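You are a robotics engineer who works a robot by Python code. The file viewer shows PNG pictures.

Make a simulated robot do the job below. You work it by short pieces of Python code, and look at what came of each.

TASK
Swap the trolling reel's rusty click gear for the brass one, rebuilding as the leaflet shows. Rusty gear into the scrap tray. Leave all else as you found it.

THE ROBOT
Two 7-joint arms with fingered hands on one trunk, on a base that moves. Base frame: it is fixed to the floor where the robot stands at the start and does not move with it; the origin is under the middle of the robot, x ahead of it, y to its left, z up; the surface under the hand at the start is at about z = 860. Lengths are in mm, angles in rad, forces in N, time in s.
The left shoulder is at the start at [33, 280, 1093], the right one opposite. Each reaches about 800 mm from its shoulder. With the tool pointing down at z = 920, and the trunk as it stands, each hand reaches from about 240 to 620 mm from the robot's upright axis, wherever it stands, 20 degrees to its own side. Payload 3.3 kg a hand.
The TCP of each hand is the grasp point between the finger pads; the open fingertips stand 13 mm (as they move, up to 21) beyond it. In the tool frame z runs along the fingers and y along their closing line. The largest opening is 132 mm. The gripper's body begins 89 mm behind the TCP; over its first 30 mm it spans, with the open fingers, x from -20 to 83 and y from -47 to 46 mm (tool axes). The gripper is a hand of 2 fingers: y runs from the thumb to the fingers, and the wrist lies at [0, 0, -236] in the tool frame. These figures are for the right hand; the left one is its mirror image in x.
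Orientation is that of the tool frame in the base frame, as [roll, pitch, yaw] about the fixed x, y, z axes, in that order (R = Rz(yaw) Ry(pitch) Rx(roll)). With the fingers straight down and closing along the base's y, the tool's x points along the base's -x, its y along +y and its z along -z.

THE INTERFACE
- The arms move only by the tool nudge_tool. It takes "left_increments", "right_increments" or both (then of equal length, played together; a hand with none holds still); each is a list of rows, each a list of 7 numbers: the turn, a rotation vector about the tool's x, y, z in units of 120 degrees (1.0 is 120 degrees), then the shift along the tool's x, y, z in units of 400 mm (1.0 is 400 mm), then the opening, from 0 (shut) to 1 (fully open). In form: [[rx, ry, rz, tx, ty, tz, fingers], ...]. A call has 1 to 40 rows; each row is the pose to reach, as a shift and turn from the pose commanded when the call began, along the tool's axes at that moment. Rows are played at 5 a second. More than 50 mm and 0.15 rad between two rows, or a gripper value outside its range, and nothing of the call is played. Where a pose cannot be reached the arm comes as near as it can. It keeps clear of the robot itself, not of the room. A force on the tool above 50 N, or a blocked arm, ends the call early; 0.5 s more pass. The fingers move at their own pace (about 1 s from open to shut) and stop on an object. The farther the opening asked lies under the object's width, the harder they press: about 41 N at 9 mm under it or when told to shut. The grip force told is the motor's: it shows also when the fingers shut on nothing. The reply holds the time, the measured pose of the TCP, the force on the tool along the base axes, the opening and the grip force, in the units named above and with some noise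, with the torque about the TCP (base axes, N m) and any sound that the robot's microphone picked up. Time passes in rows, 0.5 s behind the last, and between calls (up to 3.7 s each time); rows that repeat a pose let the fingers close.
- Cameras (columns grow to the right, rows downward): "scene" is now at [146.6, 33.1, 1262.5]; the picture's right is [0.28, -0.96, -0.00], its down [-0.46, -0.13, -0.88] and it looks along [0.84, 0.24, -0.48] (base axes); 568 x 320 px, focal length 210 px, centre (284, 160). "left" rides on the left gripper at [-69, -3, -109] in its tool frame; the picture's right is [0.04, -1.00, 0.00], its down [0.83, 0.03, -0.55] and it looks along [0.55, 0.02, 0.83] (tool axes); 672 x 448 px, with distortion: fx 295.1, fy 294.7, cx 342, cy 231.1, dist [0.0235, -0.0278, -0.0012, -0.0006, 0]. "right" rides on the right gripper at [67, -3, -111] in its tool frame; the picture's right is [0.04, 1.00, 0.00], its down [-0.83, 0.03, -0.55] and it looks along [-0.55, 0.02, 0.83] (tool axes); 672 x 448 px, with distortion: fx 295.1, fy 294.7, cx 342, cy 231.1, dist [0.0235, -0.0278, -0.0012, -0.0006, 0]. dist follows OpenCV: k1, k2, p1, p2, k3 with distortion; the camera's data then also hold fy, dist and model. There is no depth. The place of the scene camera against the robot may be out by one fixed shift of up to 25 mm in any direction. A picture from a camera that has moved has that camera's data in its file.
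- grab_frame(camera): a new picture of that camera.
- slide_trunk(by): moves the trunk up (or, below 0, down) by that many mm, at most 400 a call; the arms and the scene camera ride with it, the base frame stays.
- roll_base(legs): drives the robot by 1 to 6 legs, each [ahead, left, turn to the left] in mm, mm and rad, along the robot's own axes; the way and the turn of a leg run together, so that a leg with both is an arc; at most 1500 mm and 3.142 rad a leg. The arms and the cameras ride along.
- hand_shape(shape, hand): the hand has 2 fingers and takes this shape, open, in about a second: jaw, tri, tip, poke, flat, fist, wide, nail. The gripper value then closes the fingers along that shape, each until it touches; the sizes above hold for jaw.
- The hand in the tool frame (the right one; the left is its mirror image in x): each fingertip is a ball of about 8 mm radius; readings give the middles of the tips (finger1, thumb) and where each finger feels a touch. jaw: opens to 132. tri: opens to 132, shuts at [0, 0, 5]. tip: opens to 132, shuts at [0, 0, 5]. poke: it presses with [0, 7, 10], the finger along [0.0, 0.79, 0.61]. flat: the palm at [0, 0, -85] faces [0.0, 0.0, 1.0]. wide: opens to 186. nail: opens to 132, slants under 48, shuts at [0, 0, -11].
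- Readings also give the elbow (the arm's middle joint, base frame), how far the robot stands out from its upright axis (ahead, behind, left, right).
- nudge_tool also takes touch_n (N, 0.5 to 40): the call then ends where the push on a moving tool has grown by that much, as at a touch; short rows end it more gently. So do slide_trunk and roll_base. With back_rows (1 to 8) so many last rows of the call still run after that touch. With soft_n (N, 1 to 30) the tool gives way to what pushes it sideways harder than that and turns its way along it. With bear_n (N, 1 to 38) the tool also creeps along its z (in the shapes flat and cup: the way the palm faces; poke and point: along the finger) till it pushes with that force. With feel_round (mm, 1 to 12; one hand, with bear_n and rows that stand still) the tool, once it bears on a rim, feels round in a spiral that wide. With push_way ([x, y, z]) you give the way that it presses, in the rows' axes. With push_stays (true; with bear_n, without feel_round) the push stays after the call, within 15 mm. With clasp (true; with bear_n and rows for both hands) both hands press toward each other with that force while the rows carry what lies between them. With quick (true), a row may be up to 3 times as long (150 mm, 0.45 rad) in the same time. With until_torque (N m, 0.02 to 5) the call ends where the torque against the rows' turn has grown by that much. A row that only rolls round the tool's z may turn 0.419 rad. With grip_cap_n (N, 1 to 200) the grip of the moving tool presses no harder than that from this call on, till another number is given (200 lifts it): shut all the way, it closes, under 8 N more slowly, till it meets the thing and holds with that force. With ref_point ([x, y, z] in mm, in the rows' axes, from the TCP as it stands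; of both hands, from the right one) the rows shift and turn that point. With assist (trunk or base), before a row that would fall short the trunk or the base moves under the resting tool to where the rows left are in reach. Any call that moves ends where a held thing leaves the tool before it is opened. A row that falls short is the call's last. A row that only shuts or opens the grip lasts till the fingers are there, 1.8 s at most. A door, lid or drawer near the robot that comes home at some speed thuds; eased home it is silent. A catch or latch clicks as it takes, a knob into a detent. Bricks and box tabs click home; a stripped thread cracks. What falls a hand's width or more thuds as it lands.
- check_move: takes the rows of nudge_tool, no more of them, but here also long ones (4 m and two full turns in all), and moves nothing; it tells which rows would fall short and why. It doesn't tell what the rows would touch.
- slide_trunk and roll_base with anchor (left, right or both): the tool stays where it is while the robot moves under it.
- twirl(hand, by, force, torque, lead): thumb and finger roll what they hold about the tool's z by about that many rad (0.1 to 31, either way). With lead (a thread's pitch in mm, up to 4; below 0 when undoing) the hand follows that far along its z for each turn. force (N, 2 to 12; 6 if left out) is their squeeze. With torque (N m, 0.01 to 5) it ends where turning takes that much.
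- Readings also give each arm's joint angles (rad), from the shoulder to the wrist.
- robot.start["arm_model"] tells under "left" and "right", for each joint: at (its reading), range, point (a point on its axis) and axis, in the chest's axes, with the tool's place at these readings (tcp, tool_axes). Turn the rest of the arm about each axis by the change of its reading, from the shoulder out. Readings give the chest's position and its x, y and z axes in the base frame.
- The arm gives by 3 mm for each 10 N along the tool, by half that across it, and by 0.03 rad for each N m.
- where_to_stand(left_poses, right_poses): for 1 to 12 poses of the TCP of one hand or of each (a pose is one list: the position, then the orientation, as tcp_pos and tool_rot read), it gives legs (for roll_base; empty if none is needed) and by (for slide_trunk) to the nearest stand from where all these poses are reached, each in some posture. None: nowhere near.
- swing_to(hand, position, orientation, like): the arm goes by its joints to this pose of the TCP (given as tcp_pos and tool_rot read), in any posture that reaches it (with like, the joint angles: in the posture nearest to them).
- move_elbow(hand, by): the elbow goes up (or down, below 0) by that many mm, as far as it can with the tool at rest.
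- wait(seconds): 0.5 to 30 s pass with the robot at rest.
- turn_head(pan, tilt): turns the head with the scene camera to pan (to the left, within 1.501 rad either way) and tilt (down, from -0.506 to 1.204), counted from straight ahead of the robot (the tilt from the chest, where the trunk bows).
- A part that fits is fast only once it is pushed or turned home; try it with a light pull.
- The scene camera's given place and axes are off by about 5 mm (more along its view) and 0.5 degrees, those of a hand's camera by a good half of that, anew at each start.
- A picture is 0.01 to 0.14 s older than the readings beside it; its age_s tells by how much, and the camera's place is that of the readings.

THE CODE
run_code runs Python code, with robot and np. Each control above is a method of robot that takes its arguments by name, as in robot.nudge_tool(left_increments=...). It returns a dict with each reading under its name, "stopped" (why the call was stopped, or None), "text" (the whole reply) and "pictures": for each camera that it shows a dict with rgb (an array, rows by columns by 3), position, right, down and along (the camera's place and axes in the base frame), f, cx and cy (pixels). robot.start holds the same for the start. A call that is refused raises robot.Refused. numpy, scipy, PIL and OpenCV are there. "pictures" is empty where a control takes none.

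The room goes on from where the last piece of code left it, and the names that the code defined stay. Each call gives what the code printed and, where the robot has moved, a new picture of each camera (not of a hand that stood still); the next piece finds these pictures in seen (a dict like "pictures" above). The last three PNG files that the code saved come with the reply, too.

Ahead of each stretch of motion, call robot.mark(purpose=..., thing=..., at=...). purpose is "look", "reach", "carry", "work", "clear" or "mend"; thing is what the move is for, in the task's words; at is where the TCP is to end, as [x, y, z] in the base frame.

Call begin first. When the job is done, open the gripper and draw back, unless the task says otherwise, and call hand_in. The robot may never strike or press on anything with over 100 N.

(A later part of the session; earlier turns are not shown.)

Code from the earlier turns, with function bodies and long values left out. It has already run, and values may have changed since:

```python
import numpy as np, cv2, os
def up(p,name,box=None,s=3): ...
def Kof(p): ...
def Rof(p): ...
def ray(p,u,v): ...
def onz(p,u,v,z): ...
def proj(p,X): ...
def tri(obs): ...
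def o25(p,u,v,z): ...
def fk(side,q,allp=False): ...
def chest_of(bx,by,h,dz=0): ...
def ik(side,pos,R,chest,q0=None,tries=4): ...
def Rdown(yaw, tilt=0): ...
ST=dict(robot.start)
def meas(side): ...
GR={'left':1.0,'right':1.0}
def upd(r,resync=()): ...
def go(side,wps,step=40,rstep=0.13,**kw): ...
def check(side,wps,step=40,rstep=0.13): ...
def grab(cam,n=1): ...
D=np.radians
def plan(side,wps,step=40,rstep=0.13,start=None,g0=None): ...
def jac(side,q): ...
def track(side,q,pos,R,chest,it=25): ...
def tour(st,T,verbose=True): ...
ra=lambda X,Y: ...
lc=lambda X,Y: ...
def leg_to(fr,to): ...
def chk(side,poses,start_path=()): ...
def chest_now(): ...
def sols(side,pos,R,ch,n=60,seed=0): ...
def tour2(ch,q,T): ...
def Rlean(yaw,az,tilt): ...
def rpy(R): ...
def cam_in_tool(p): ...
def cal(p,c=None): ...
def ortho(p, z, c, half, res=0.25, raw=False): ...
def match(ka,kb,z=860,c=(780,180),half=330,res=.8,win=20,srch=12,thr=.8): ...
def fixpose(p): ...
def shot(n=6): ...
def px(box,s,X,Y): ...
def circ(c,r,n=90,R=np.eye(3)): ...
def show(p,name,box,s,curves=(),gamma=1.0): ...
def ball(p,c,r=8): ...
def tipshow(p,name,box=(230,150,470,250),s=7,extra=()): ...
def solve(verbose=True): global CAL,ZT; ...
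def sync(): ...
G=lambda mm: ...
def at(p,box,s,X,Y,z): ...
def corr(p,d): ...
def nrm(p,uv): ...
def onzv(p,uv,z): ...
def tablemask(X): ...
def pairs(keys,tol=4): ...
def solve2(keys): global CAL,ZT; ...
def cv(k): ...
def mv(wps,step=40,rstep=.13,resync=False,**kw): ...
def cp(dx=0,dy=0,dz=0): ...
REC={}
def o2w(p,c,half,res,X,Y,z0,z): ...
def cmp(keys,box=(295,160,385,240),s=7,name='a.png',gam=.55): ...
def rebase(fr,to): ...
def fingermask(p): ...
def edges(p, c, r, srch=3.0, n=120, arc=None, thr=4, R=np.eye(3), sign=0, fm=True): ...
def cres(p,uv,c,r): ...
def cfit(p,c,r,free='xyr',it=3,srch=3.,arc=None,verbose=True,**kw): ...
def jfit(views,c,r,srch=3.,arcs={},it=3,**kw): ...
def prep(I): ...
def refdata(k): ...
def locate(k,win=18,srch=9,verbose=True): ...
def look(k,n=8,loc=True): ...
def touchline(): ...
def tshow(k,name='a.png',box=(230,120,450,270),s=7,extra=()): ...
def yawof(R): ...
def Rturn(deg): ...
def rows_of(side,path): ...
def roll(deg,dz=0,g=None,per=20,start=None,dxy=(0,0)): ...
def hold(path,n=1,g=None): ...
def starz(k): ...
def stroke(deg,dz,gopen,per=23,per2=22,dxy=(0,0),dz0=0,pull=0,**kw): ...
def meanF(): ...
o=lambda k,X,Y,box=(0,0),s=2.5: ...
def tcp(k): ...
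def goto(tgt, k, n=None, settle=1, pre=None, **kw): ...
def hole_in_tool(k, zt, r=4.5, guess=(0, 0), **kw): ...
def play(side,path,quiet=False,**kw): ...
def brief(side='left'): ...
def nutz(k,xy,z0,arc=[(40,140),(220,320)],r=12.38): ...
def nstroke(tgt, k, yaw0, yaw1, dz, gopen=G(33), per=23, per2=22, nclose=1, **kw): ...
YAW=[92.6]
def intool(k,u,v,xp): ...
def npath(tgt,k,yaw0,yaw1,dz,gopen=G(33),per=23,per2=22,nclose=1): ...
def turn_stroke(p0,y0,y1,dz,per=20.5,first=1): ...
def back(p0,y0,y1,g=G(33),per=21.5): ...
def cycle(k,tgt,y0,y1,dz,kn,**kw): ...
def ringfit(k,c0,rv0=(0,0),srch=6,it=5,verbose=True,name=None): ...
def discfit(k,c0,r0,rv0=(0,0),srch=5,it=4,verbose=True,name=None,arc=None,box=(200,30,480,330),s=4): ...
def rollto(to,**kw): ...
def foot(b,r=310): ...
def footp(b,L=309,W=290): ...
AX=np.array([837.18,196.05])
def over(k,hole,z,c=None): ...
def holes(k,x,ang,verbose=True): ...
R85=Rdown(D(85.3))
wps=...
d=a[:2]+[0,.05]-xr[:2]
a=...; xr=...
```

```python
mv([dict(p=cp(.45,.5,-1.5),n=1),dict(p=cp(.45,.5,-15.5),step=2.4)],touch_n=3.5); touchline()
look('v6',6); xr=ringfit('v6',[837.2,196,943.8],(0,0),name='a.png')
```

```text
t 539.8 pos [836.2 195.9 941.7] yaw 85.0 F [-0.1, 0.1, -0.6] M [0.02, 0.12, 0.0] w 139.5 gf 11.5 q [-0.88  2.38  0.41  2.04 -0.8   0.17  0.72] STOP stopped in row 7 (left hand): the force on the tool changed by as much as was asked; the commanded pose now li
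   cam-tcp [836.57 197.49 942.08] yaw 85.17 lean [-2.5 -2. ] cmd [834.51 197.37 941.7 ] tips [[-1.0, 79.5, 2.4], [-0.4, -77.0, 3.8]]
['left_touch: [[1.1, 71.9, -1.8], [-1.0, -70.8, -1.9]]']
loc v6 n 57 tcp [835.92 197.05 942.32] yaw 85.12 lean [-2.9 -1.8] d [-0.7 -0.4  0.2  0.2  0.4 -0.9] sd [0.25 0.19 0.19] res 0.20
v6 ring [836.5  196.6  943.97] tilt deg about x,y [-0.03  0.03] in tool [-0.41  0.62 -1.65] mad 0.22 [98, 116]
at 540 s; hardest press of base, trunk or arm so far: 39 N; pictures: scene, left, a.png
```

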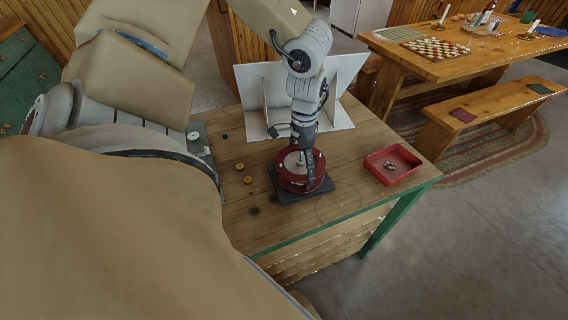

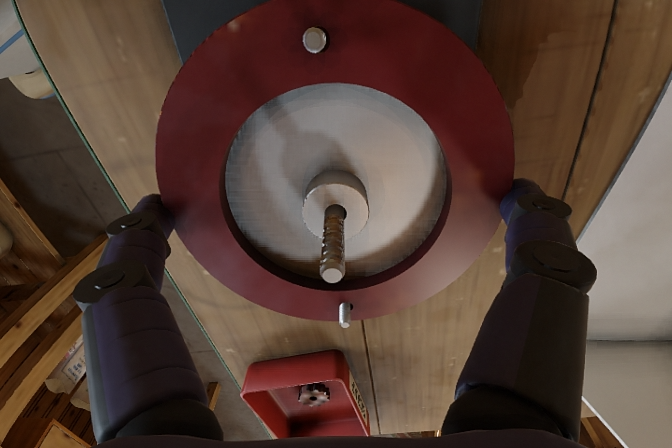

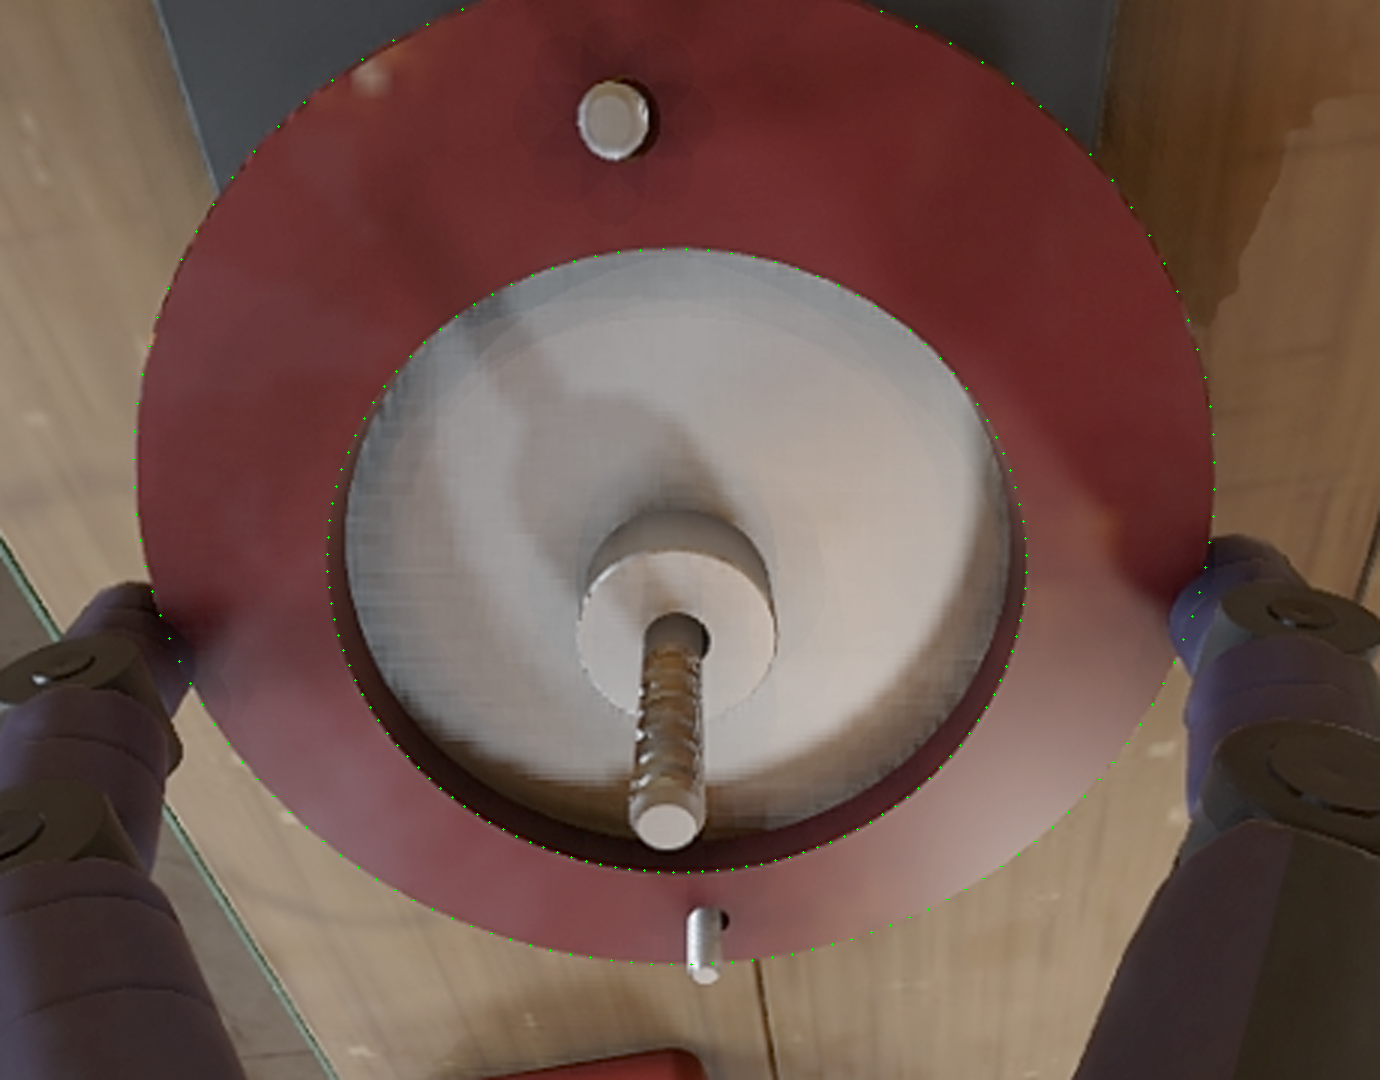

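```python
robot.mark(purpose='clear',thing='red ring',at=[*AX,1010])
mv([dict(g=.85,n=1),dict(p=cp(1,-.5,16),n=1),dict(p=cp(1,-3,68),n=2),dict(n=1)])
look('v7',6); xr=ringfit('v7',[837.2,196,943.8],(0,0))
k1=REC['n1']['c']; print(k1)
robot.mark(purpose='reach',thing='knurled nut (near)',at=[k1[0],k1[1],874])
r=robot.hand_shape(shape='jaw',hand='left'); upd(r); GR['left']=1.0
R190=Rdown(D(190))
wps=[dict(p=[805,85,1005],R=Rdown(D(128)),g=G(70)),dict(p=[790,50,935],R=Rdown(D(175)),g=G(40)),dict(p=[k1[0]-1.5,k1[1]+1,892],R=R190,g=G(38)),dict(n=1)]
if check('left',wps+[dict(p=[k1[0],k1[1],873])],rstep=.146).startswith('every'):
    mv(wps,rstep=.146,grip_cap_n=8)
    p=look('x0',6); c,_,_=cfit(p,k1,12.38,'xyz'); cfit(p,[k1[0],k1[1],873.3],12.38,'xy'); tshow('x0','a.png')
```

```text
t 542.0 pos [ 836.1  193.2 1009.7] yaw 85.2 F [0.1, 0.0, 0.4] M [0.01, -0.01, -0.03] w 158.8 gf 0.2 q [-0.64  2.38  0.41  2.09 -0.92  0.34  0.73] 
   cam-tcp [ 835.64  193.93 1010.11] yaw 85.25 lean [-1.  -1.7] cmd [ 835.51  194.37 1009.7 ] tips [[-0.2, 87.5, -3.1], [0.4, -86.7, -4.3]]
loc v7 n 98 tcp [ 836.1   193.81 1010.5 ] yaw 85.19 lean [-0.1 -1. ] d [ 0.5 -0.1  0.4  0.7 -1.  -1. ] sd [0.28 0.22 0.18] res 0.11
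v7 ring [836.76 196.19 943.42] tilt deg about x,y [0.03 0.15] in tool [ 2.49  0.46 67.08] mad 0.22 [120, 114]
[788.256  45.311 873.092]
every row is in reach
left fingertips at the last pose, as now bent (base frame): [[777.0, 118.0, 868.0], [803.0, -30.0, 869.0]]
t 546.4 pos [788.6  45.2 893.3] yaw -170.1 F [0.0, -0.5, 0.2] M [0.0, 0.02, 0.03] w 38.5 gf 0.1 q [-0.14  1.67 -0.26  2.25 -1.18 -0.18  2.13] 
   cam-tcp [788.58  44.72 893.28] yaw -170.01 lean [ 2.6 -2.7] cmd [786.76  46.31 892.  ] tips [[0.1, 27.4, 5.1], [0.2, -28.4, 4.9]]
loc x0 n 37 tcp [789.1   45.58 892.6 ] yaw 190.00 lean [ 2.6 -2.7] d [ 0.5  0.9 -0.7  0.   0.1  0.2] sd [0.08 0.09 0.2 ] res 0.40
fit {'x': 788.27, 'y': 45.15, 'z': 873.16, 'r': 12.38} n 120 mad 0.13
fit {'x': 788.34, 'y': 45.16, 'z': 873.3, 'r': 12.38} n 120 mad 0.13
at 546 s; hardest press of base, trunk or arm so far: 39 N; pictures: scene, left, a.png
```

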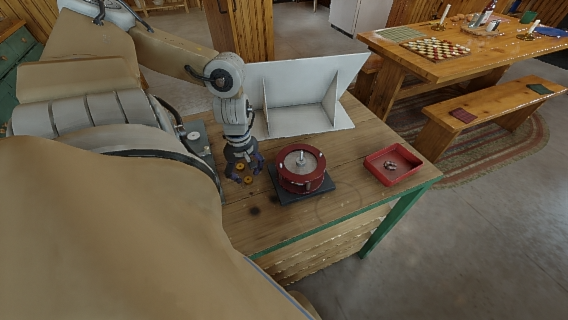

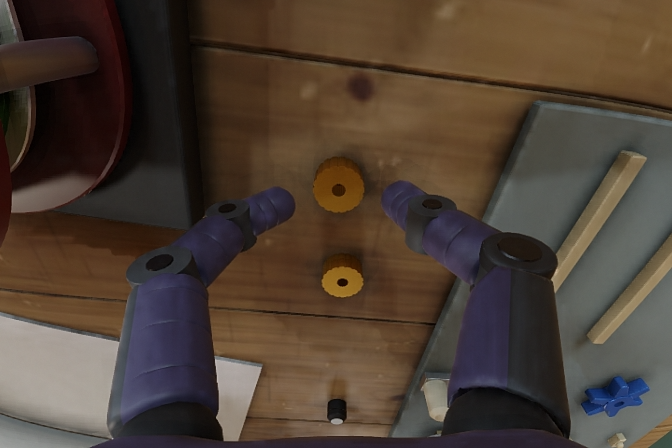

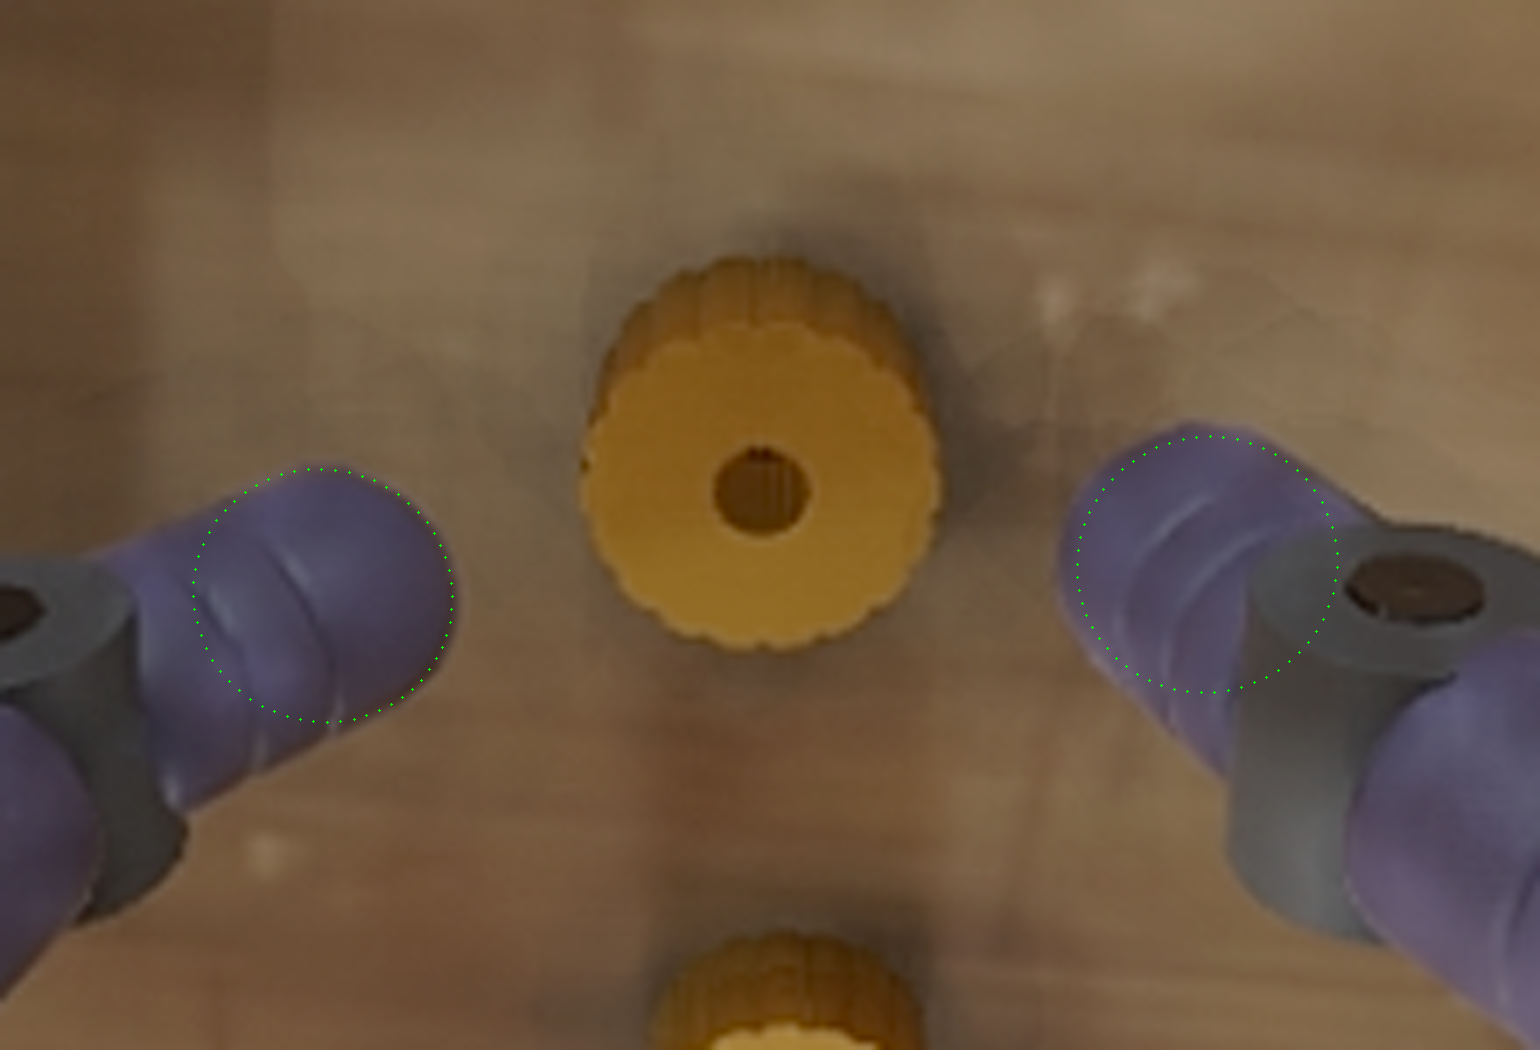

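```python
def pick_nut(k0,c,pre):
    d=np.array([c[0],c[1],874.9])-tcp(k0)
    mv([dict(p=cp(*d),g=G(33),n=3),dict(n=1)])
    p=look(pre+'G',4); c2,_,_=cfit(p,[c[0],c[1],873.3],12.38,'xy'); d=np.array([c2[0],c2[1],874.6])-tcp(pre+'G'); print(d)
    mv(([dict(p=cp(*d),n=1)] if np.linalg.norm(d)>.5 else [])+[dict(g=0,n=1),dict(n=1)],grip_cap_n=8); touchline()
    look(pre+'H',4); print('nut in tool',hole_in_tool(pre+'H',tcp(pre+'H')[2]-873.3,3.2))
pick_nut('x0',[788.3,45.15],'x')
tshow('xH','a.png')
```

```text
t 547.6 pos [787.5  43.3 874.7] yaw -170.2 F [-0.8, -0.1, -0.1] M [0.06, 0.02, 0.01] w 32.0 gf 0.0 q [-0.17  1.58 -0.24  2.2  -1.22 -0.24  2.08] 
   cam-tcp [788.91  45.35 875.66] yaw -170.21 lean [ 1.4 -1.9] cmd [785.95  45.88 874.3 ] tips [[-0.3, 23.5, 5.1], [-0.1, -24.7, 5.3]]
loc xG n 31 tcp [787.96  45.39 874.57] yaw 189.91 lean [ 1.4 -1.7] d [-0.9  0.  -1.1  0.1  0.   2. ] sd [0.07 0.07 0.19] res 0.35
fit {'x': 788.38, 'y': 45.18, 'z': 873.3, 'r': 12.38} n 119 mad 0.12
[ 0.42  -0.207  0.027]
t 548.7 pos [787.3  43.4 874.3] yaw -170.2 F [0.4, -0.6, 0.3] M [0.0, 0.02, 0.01] w 20.3 gf 7.9 q [-0.17  1.58 -0.24  2.2  -1.22 -0.24  2.08] 
   | left_mean force: [0.01, 0.06, 0.54]
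   cam-tcp [788.71  45.37 875.35] yaw -170.21 lean [ 1.4 -1.7] cmd [785.95  45.88 874.3 ] tips [[-0.2, 18.2, 4.8], [0.5, -18.2, 3.8]]
['left_touch: [[-0.9, 11.9, 5.0], [1.1, -12.2, 4.0]]']
loc xH n 30 tcp [787.76  45.58 874.4 ] yaw 189.91 lean [ 2.3 -1.9] d [-0.9  0.2 -1.  -0.2 -0.9  2.1] sd [0.07 0.08 0.2 ] res 0.36
nut in tool (array([-0.357,  0.246,  1.099]), np.float64(3.310011090701004))
at 549 s; hardest press of base, trunk or arm so far: 39 N; pictures: scene, left, a.png
```

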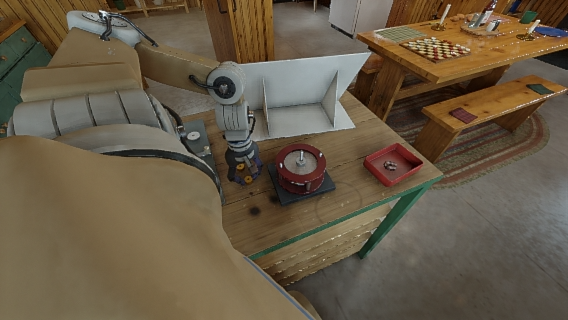

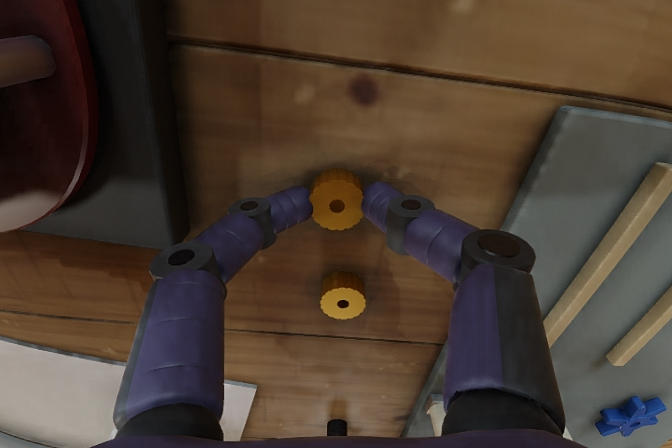

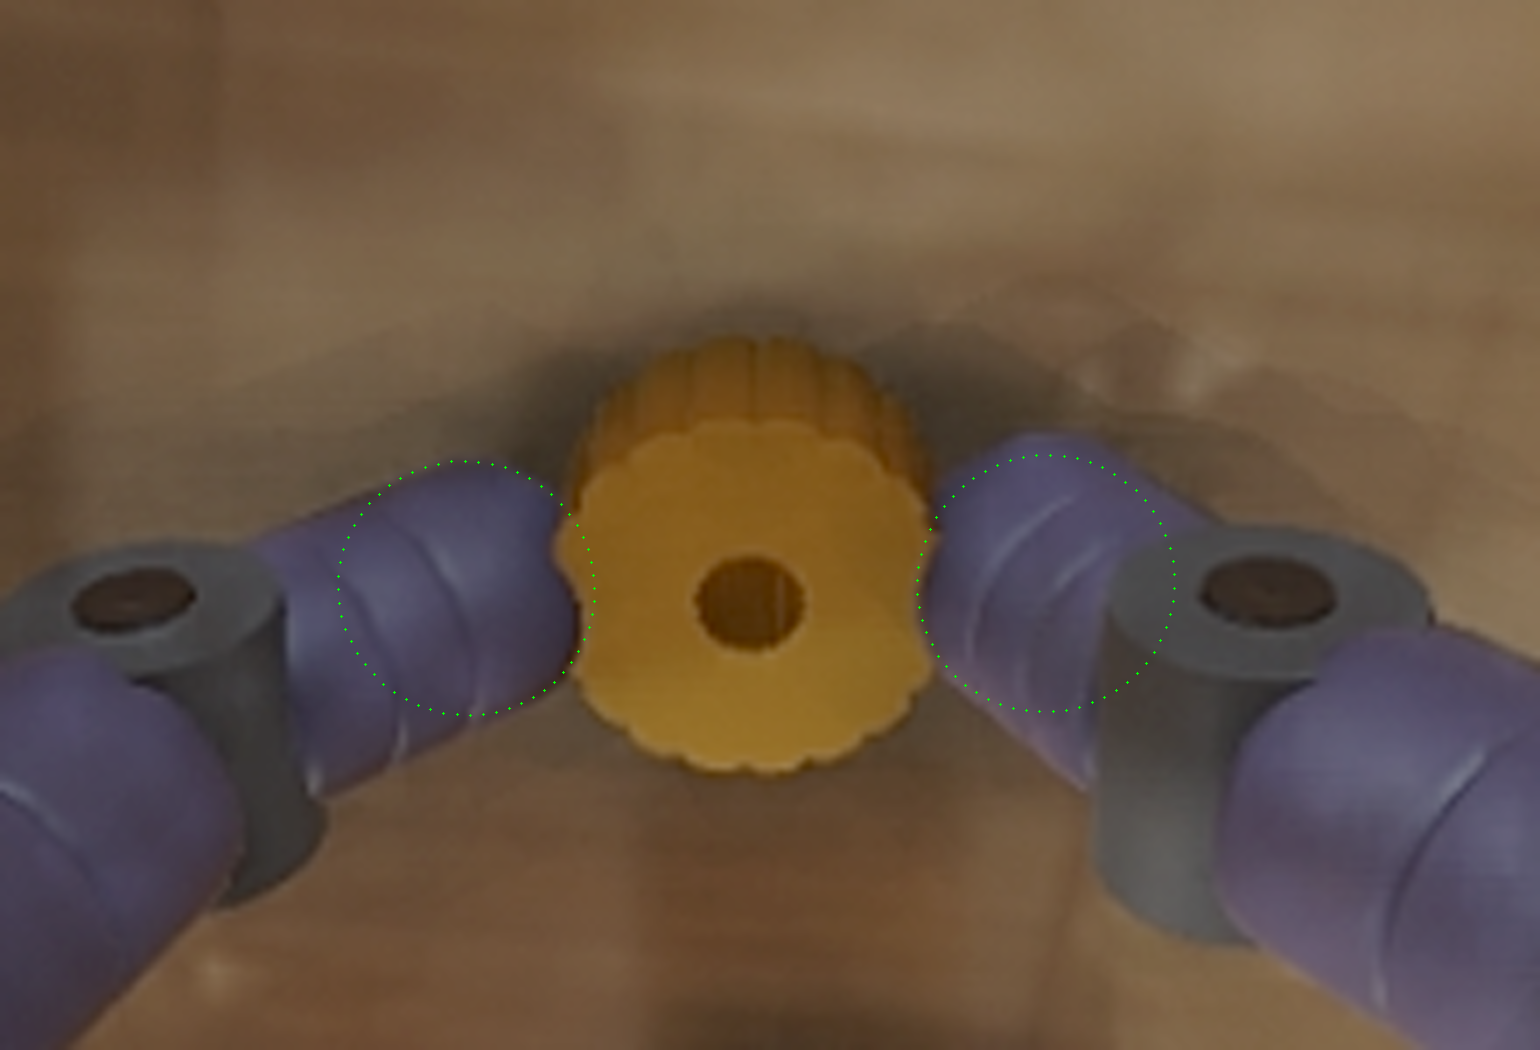

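```python
S1=np.array([834.2,136.25]); S2=np.array([840.2,255.9])
robot.mark(purpose='carry',thing='knurled nut (near)',at=[*S1,961.5])
wps=[dict(p=cp(0,0,10),n=1),dict(p=[792,58,965],step=40),dict(p=[822,115,988],step=35),dict(p=[S1[0]-1,S1[1]+.5,980],n=2),dict(p=[S1[0]-1,S1[1]+.5,975],n=1),dict(n=1)]
if check('left',wps).startswith('every'):
    mv(wps); touchline()
    look('x1',6); hn,_=hole_in_tool('x1',1.2,3.2); print(hn); cfit(cv('x1'),[*AX,985.62],2.98,'xy',srch=2); cfit(cv('x1'),[*S2,956.6],2.0,'xy',srch=1.5)
    print(over('x1',[hn[0],hn[1],14.4],973,S1)-tcp('x1'))
    cmp(['xH','x1'],box=(290,150,390,250),s=7,name='a.png',gam=.7)
```

```text
every row is in reach
left fingertips at the last pose, as now bent (base frame): [[832.0, 154.0, 970.0], [838.0, 118.0, 971.0]]
t 551.0 pos [835.3 134.8 974.4] yaw -170.2 F [0.5, -0.8, -0.5] M [0.0, -0.04, -0.01] w 20.4 gf 8.3 q [-0.63  2.18  0.36  2.28 -0.99  0.14  2.54] 
   cam-tcp [835.24 135.41 974.68] yaw -170.22 lean [ 2.6 -2.3] cmd [833.2  136.75 975.  ] tips [[-0.2, 18.2, 4.8], [0.5, -18.2, 3.8]]
['left_touch: [[-1.3, 12.2, 5.9], [1.8, -10.7, 3.7]]']
loc x1 n 76 tcp [834.75 135.54 975.29] yaw 189.88 lean [ 2.  -0.9] d [-0.5  0.1  0.6  1.4  0.6  1.6] sd [0.13 0.19 0.16] res 0.22
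[-0.051  0.441  1.2  ]
fit {'x': 837.25, 'y': 195.83, 'z': 985.62, 'r': 2.98} n 88 mad 0.05
fit {'x': 840.2, 'y': 255.65, 'z': 956.6, 'r': 2.0} n 118 mad 0.06
[-0.554  0.284 -2.293]
at 551 s; hardest press of base, trunk or arm so far: 39 N; pictures: scene, left, a.png
```

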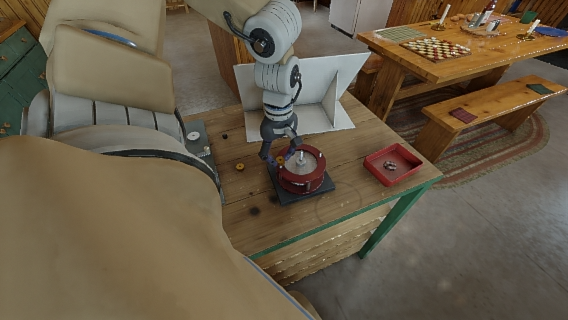

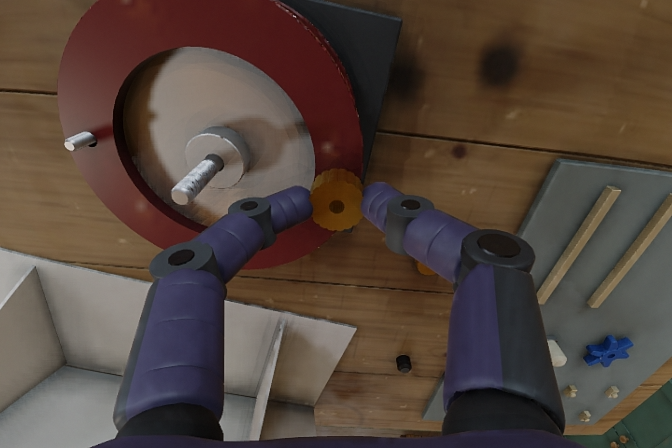

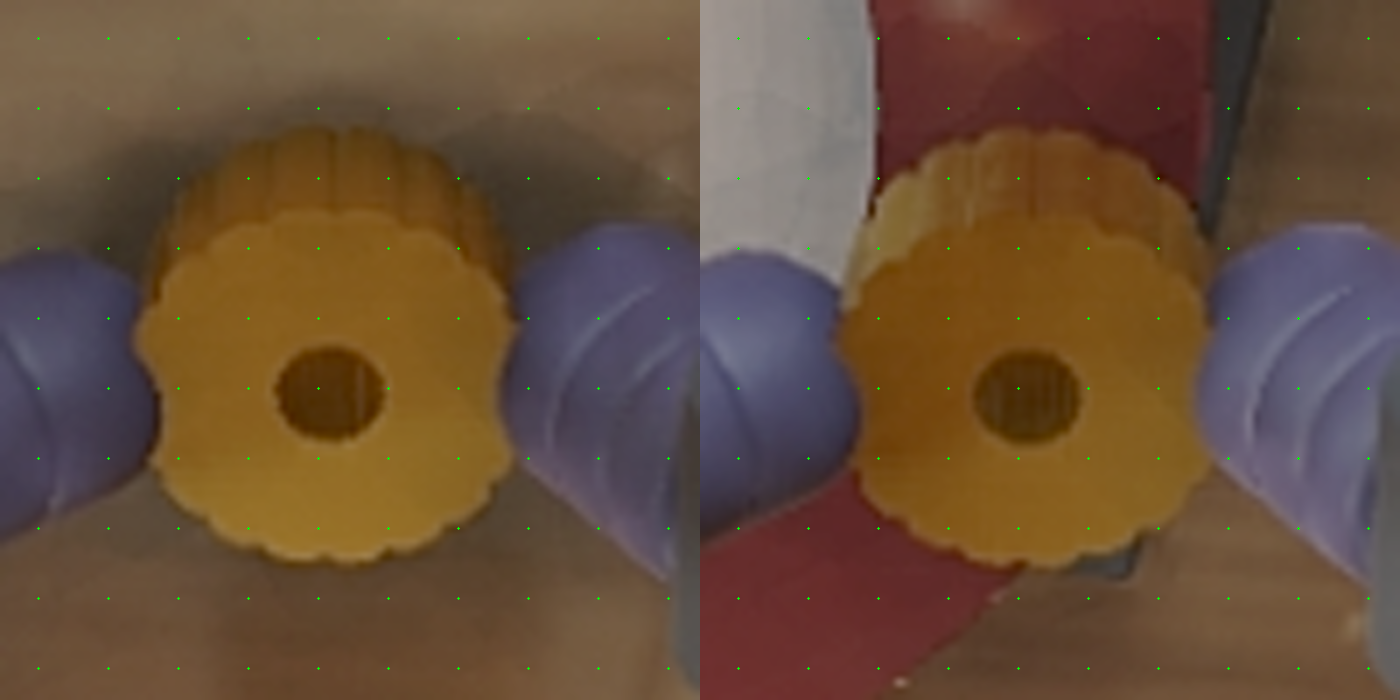

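```python
def offs(k):
    a,_,_=cfit(cv(k),[*AX,985.62],2.98,'xy',srch=2,verbose=False); return a[:2]-AX
hn=[-.25,.35,14.4]
d=over('x1',hn,972.6,S1+offs('x1'))-tcp('x1'); print(d)
mv([dict(p=cp(*d),n=1),dict(n=1)])
look('x2',4); d=over('x2',hn,972.6,S1+offs('x2'))-tcp('x2'); print('corr',d)
if np.linalg.norm(d[:2])<1.6:
    mv([dict(p=cp(d[0],d[1],min(0,d[2])-.3),n=1),dict(p=cp(d[0],d[1],d[2]-13),step=1.6)],touch_n=2); touchline()
    look('x3',6); cfit(cv('x3'),[*S1,tcp('x3')[2]-1.2],12.38,'xyz')
    cmp(['x2','x3'],box=(290,150,390,250),s=7,name='a.png',gam=.7)
```

```text
[-0.692  0.124 -2.693]
t 551.5 pos [834.1 136.2 971.5] yaw -170.2 F [1.0, -0.1, -0.5] M [0.0, -0.02, -0.02] w 20.4 gf 8.6 q [-0.64  2.18  0.36  2.27 -0.98  0.13  2.54] 
   cam-tcp [834.73 137.1  971.83] yaw -170.05 lean [ 3.2 -1.5] cmd [832.51 136.87 972.31] tips [[-0.2, 18.2, 4.8], [0.5, -18.2, 3.8]]
loc x2 n 73 tcp [833.84 135.99 972.23] yaw 189.90 lean [ 1.8 -0.7] d [-0.9 -1.1  0.4  0.8  1.4 -0.9] sd [0.13 0.19 0.17] res 0.22
corr [ 0.157 -0.149  0.374]
t 553.9 pos [835.5 135.6 961.5] yaw -170.2 F [-1.1, -0.7, -1.2] M [-0.02, 0.01, 0.06] w 20.4 gf 7.7 q [-0.68  2.18  0.36  2.27 -0.96  0.09  2.54] STOP stopped in row 9 (left hand): the force on the tool changed by as much as was asked; the commanded pose now li
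   cam-tcp [834.94 134.62 960.85] yaw -170.08 lean [ 1.5 -1.6] cmd [832.67 136.72 961.5 ] tips [[0.0, 17.1, 5.1], [0.5, -18.2, 3.8]]
['left_touch: [[-1.3, 12.5, 4.8], [0.7, -12.8, 4.8]]']
loc x3 n 76 tcp [834.58 135.76 961.34] yaw 189.90 lean [ 0.8 -0.4] d [-0.4  1.1  0.5  1.1  0.7 -0.4] sd [0.11 0.18 0.15] res 0.23
fit {'x': 834.5, 'y': 135.98, 'z': 960.23, 'r': 12.38} n 78 mad 0.13
at 554 s; hardest press of base, trunk or arm so far: 39 N; pictures: scene, left, a.png
```

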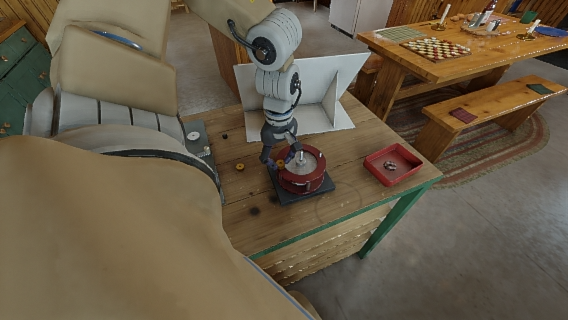

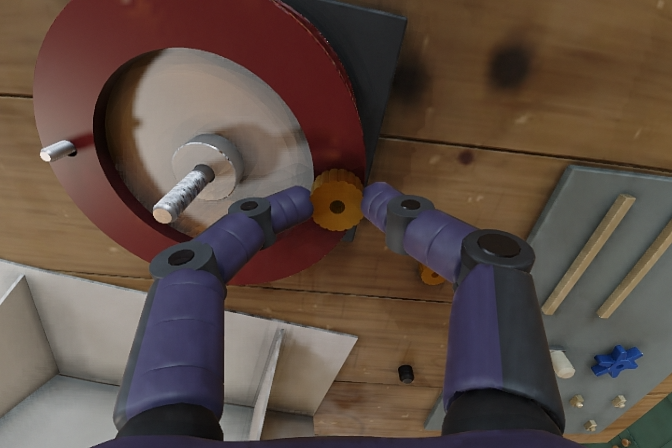

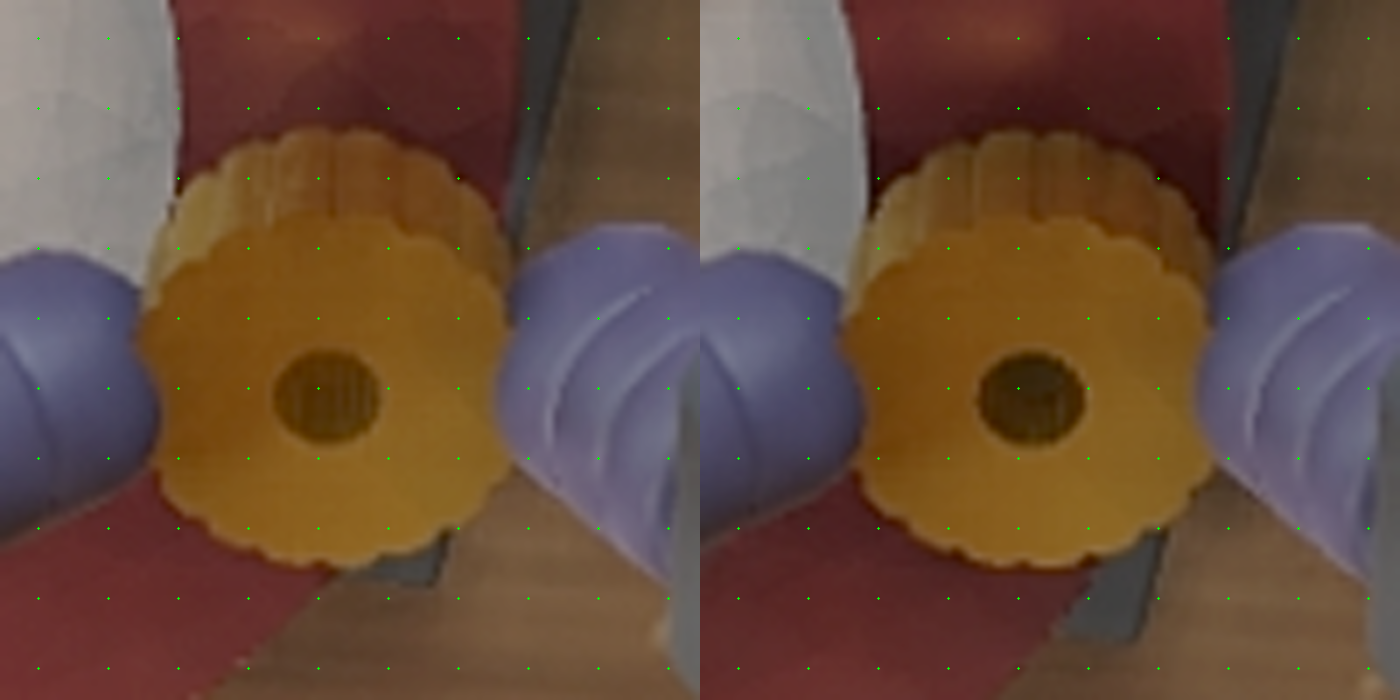

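```python
robot.mark(purpose='work',thing='knurled nut (near)',at=[*S1,958])
p0=cp(-.4,.1,0); YAW[0]=190
play('left',hold(turn_stroke(p0,190,-70,-1.6,first=0),1),until_torque=.15); YAW[0]=-70; touchline()
look('x4',6); cfit(cv('x4'),[*S1,959.5],12.38,'xyz'); print(offs('x4')); tshow('x4','a.png')
```

```text
t 556.9 pos [834.3 135.6 961.3] yaw -70.2 F [3.2, -0.5, 2.2] M [-0.02, -0.01, 0.0] w 20.9 gf 7.8 q [-0.63  2.33  0.16  2.26 -0.74  0.11 -1.99] 
['left_touch: [[-1.0, 10.8, 4.8], [1.6, -11.9, 3.4]]']
loc x4 n 50 tcp [834.24 136.42 960.03] yaw 289.85 lean [-0.1 -4.3] d [-0.3  0.7 -0.5 -1.1  0.5  0.6] sd [0.21 0.17 0.19] res 0.20
fit {'x': 834.66, 'y': 136.31, 'z': 959.54, 'r': 12.38} n 76 mad 0.12
[0.662 0.157]
at 557 s; hardest press of base, trunk or arm so far: 39 N; pictures: scene, left, a.png
```

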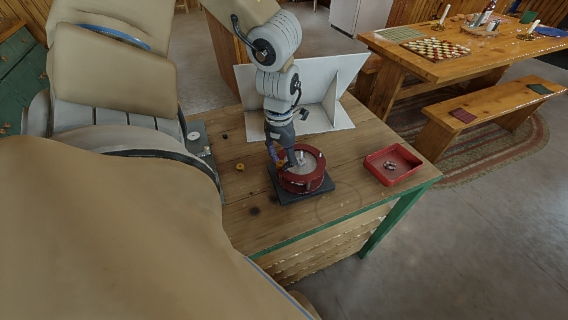

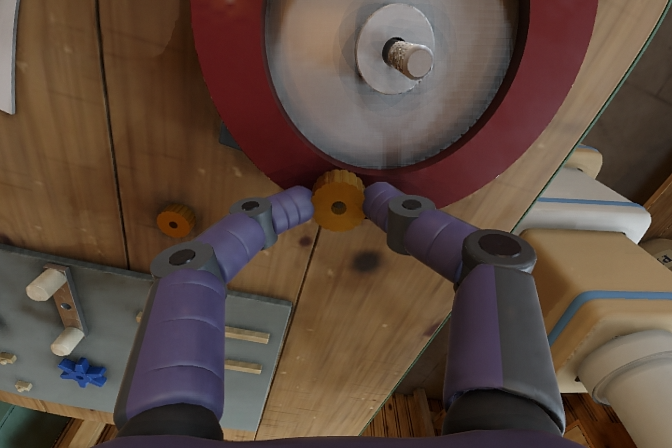

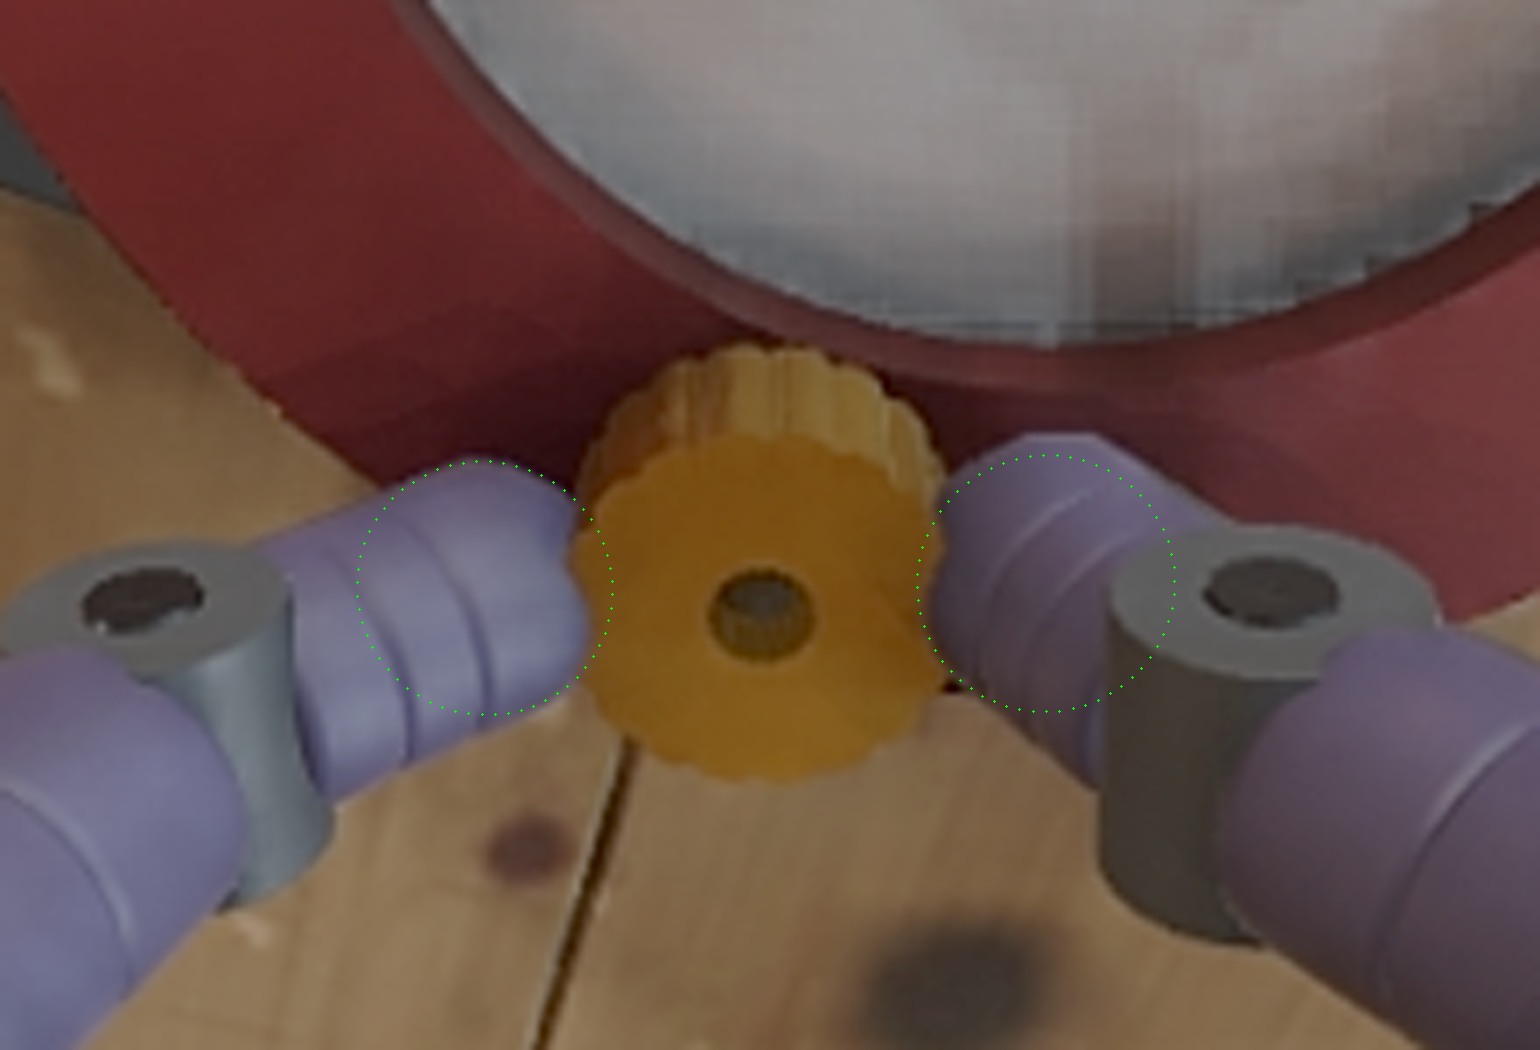

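```python
def screw(k,c,zn,y0,y1,kn,tq=.14,dz=-.8,**kw):
    ok=cycle(k,[c[0],c[1],max(zn+.8,958.2-dz*.6)],y0,y1,dz,kn,until_torque=tq,**kw)
    cc,_,_=cfit(cv(kn),[c[0],c[1],zn+dz],12.38,'xyz'); return ok,cc
k='x4'; cc=np.array([834.6,136.3,959.5])
for kn in('x5','x6','x7'):
    ok,c2=screw(k,cc,cc[2],195,-80,kn,grip_cap_n=9); k=kn
    if not ok or abs(c2[2]-(cc[2]-.76))>.5: print('halt'); break
    cc=c2
tshow(k,'a.png')
```

```text
back: dt 3.9 w 34.1 F [1.3, 0.0, -0.4] None
t 565.1 pos [836.1 135.8 958.8] yaw -80.1 F [2.4, 1.1, 0.0] M [-0.02, 0.0, 0.01] w 20.7 gf 9.1 q [-0.62  2.34  0.15  2.27 -0.73  0.12 -2.16] 
['left_touch: [[-1.3, 12.8, 5.6], [0.6, -11.3, 5.7]]']
loc x5 n 80 tcp [835.34 136.23 958.88] yaw 280.04 lean [ 1.6 -7.1] d [-0.4  0.1 -0.7 -1.1  3.   2.2] sd [0.16 0.14 0.13] res 0.20
fit {'x': 834.78, 'y': 136.26, 'z': 958.17, 'r': 12.38} n 76 mad 0.13
halt
at 565 s; hardest press of base, trunk or arm so far: 39 N; pictures: scene, left, a.png
```

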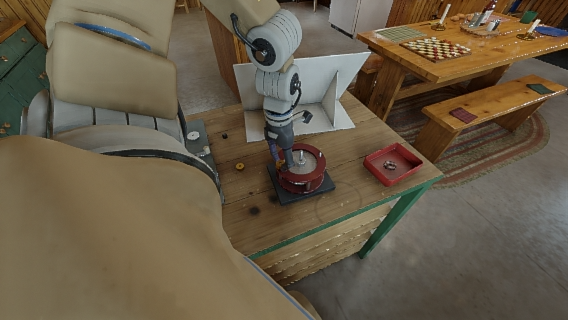

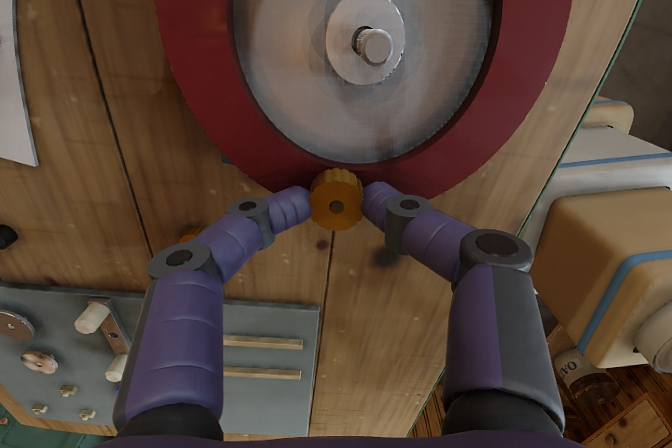

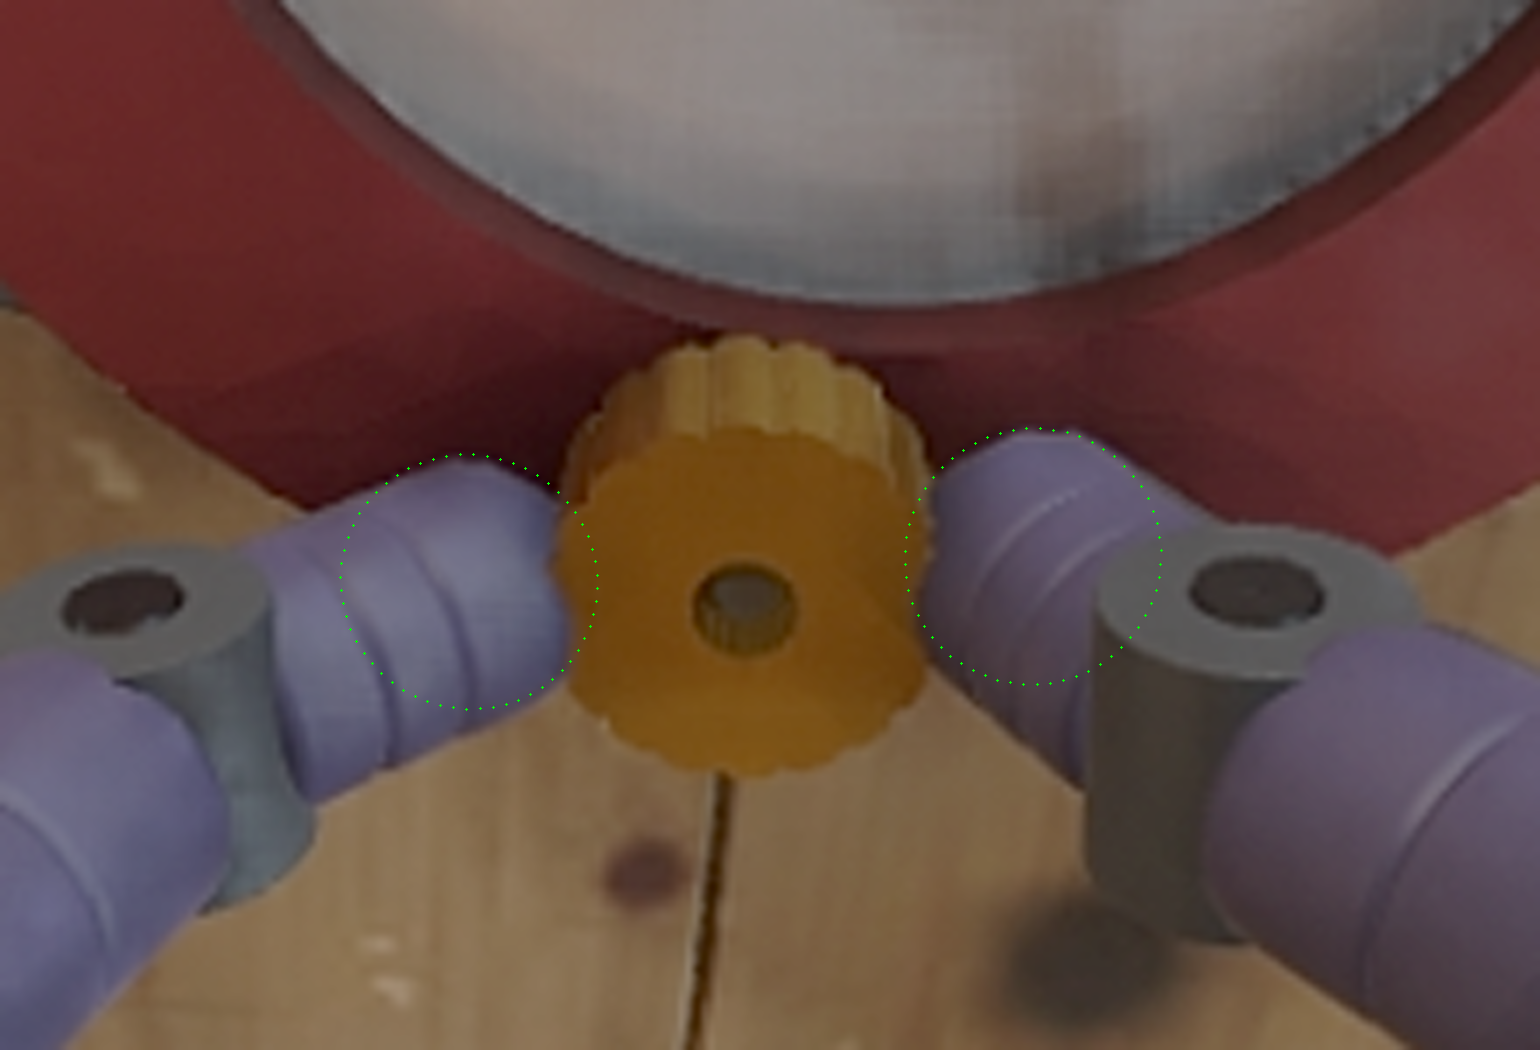

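```python
print(offs('x5')); cc=np.array([834.7,136.25,958.5])
for kn in('x6','x7'):
    ok,c2=screw(k,cc,cc[2],195,-80,kn,tq=.12); k=kn; print(offs(k))
    if not ok: print('halt'); break
    cc=np.array([c2[0],c2[1],cc[2]-.76])
print(ST['text'][-500:]); tshow(k,'a.png')
```

```text
[0.723 0.332]
back: dt 3.9 w 32.3 F [-0.2, -0.4, 0.1] None
t 573.1 pos [833.3 135.6 958.5] yaw -80.3 F [0.7, -1.0, -0.3] M [0.0, 0.0, 0.03] w 18.8 gf 9.1 q [-0.62  2.32  0.17  2.27 -0.75  0.11 -2.17] 
['left_touch: [[-1.5, 10.8, 4.4], [0.7, -11.7, 3.4]]']
loc x6 n 76 tcp [834.08 135.74 958.7 ] yaw 279.72 lean [ 0.8 -4. ] d [-0.3  1.1  0.5 -2.3  1.4 -1.8] sd [0.16 0.15 0.14] res 0.19
fit {'x': 834.73, 'y': 136.18, 'z': 957.44, 'r': 12.38} n 77 mad 0.12
[0.619 0.238]
back: dt 3.9 w 33.1 F [-0.4, -0.4, 0.1] None
t 581.3 pos [836.1 137.1 958.8] yaw -80.2 F [-1.4, 1.9, 1.7] M [0.01, -0.01, 0.11] w 19.1 gf 8.7 q [-0.63  2.33  0.17  2.26 -0.74  0.1  -2.16] 
['left_touch: [[-0.3, 11.9, 6.2], [0.7, -12.4, 6.0]]']
loc x7 n 74 tcp [835.18 138.25 957.96] yaw 279.93 lean [ 1.  -1.2] d [-1.2  0.7  0.9 -2.   2.9  1.4] sd [0.17 0.15 0.16] res 0.16
fit {'x': 834.2, 'y': 138.31, 'z': 956.65, 'r': 12.38} n 74 mad 0.12
[0.077 0.87 ]
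-2.061, 1.21, -1.463, 0.977, 1.101]
right_elbow: [1464.8, 238.8, 1471.7]
left joints allow a turn about the tool's z of: [0.873, -5.061]
trunk travel left (down, up): [-545.0, 216.0]
robot x, y, heading: [1288.9, -38.8, 1.824]
stands out: [446.0, 305.0, 567.0, 337.0]
chest position: [1286.5, -29.6, 1262.7]
chest axes: [[-0.2486, 0.9685, -0.0149], [-0.9686, -0.2486, -0.0016], [-0.0053, 0.0141, 0.9999]]
head pan, tilt: [0.948, 0.848]
hardest press of base, trunk or arm so far: 39 N
stops so far: 1
at 581 s; hardest press of base, trunk or arm so far: 39 N; pictures: scene, a.png
```

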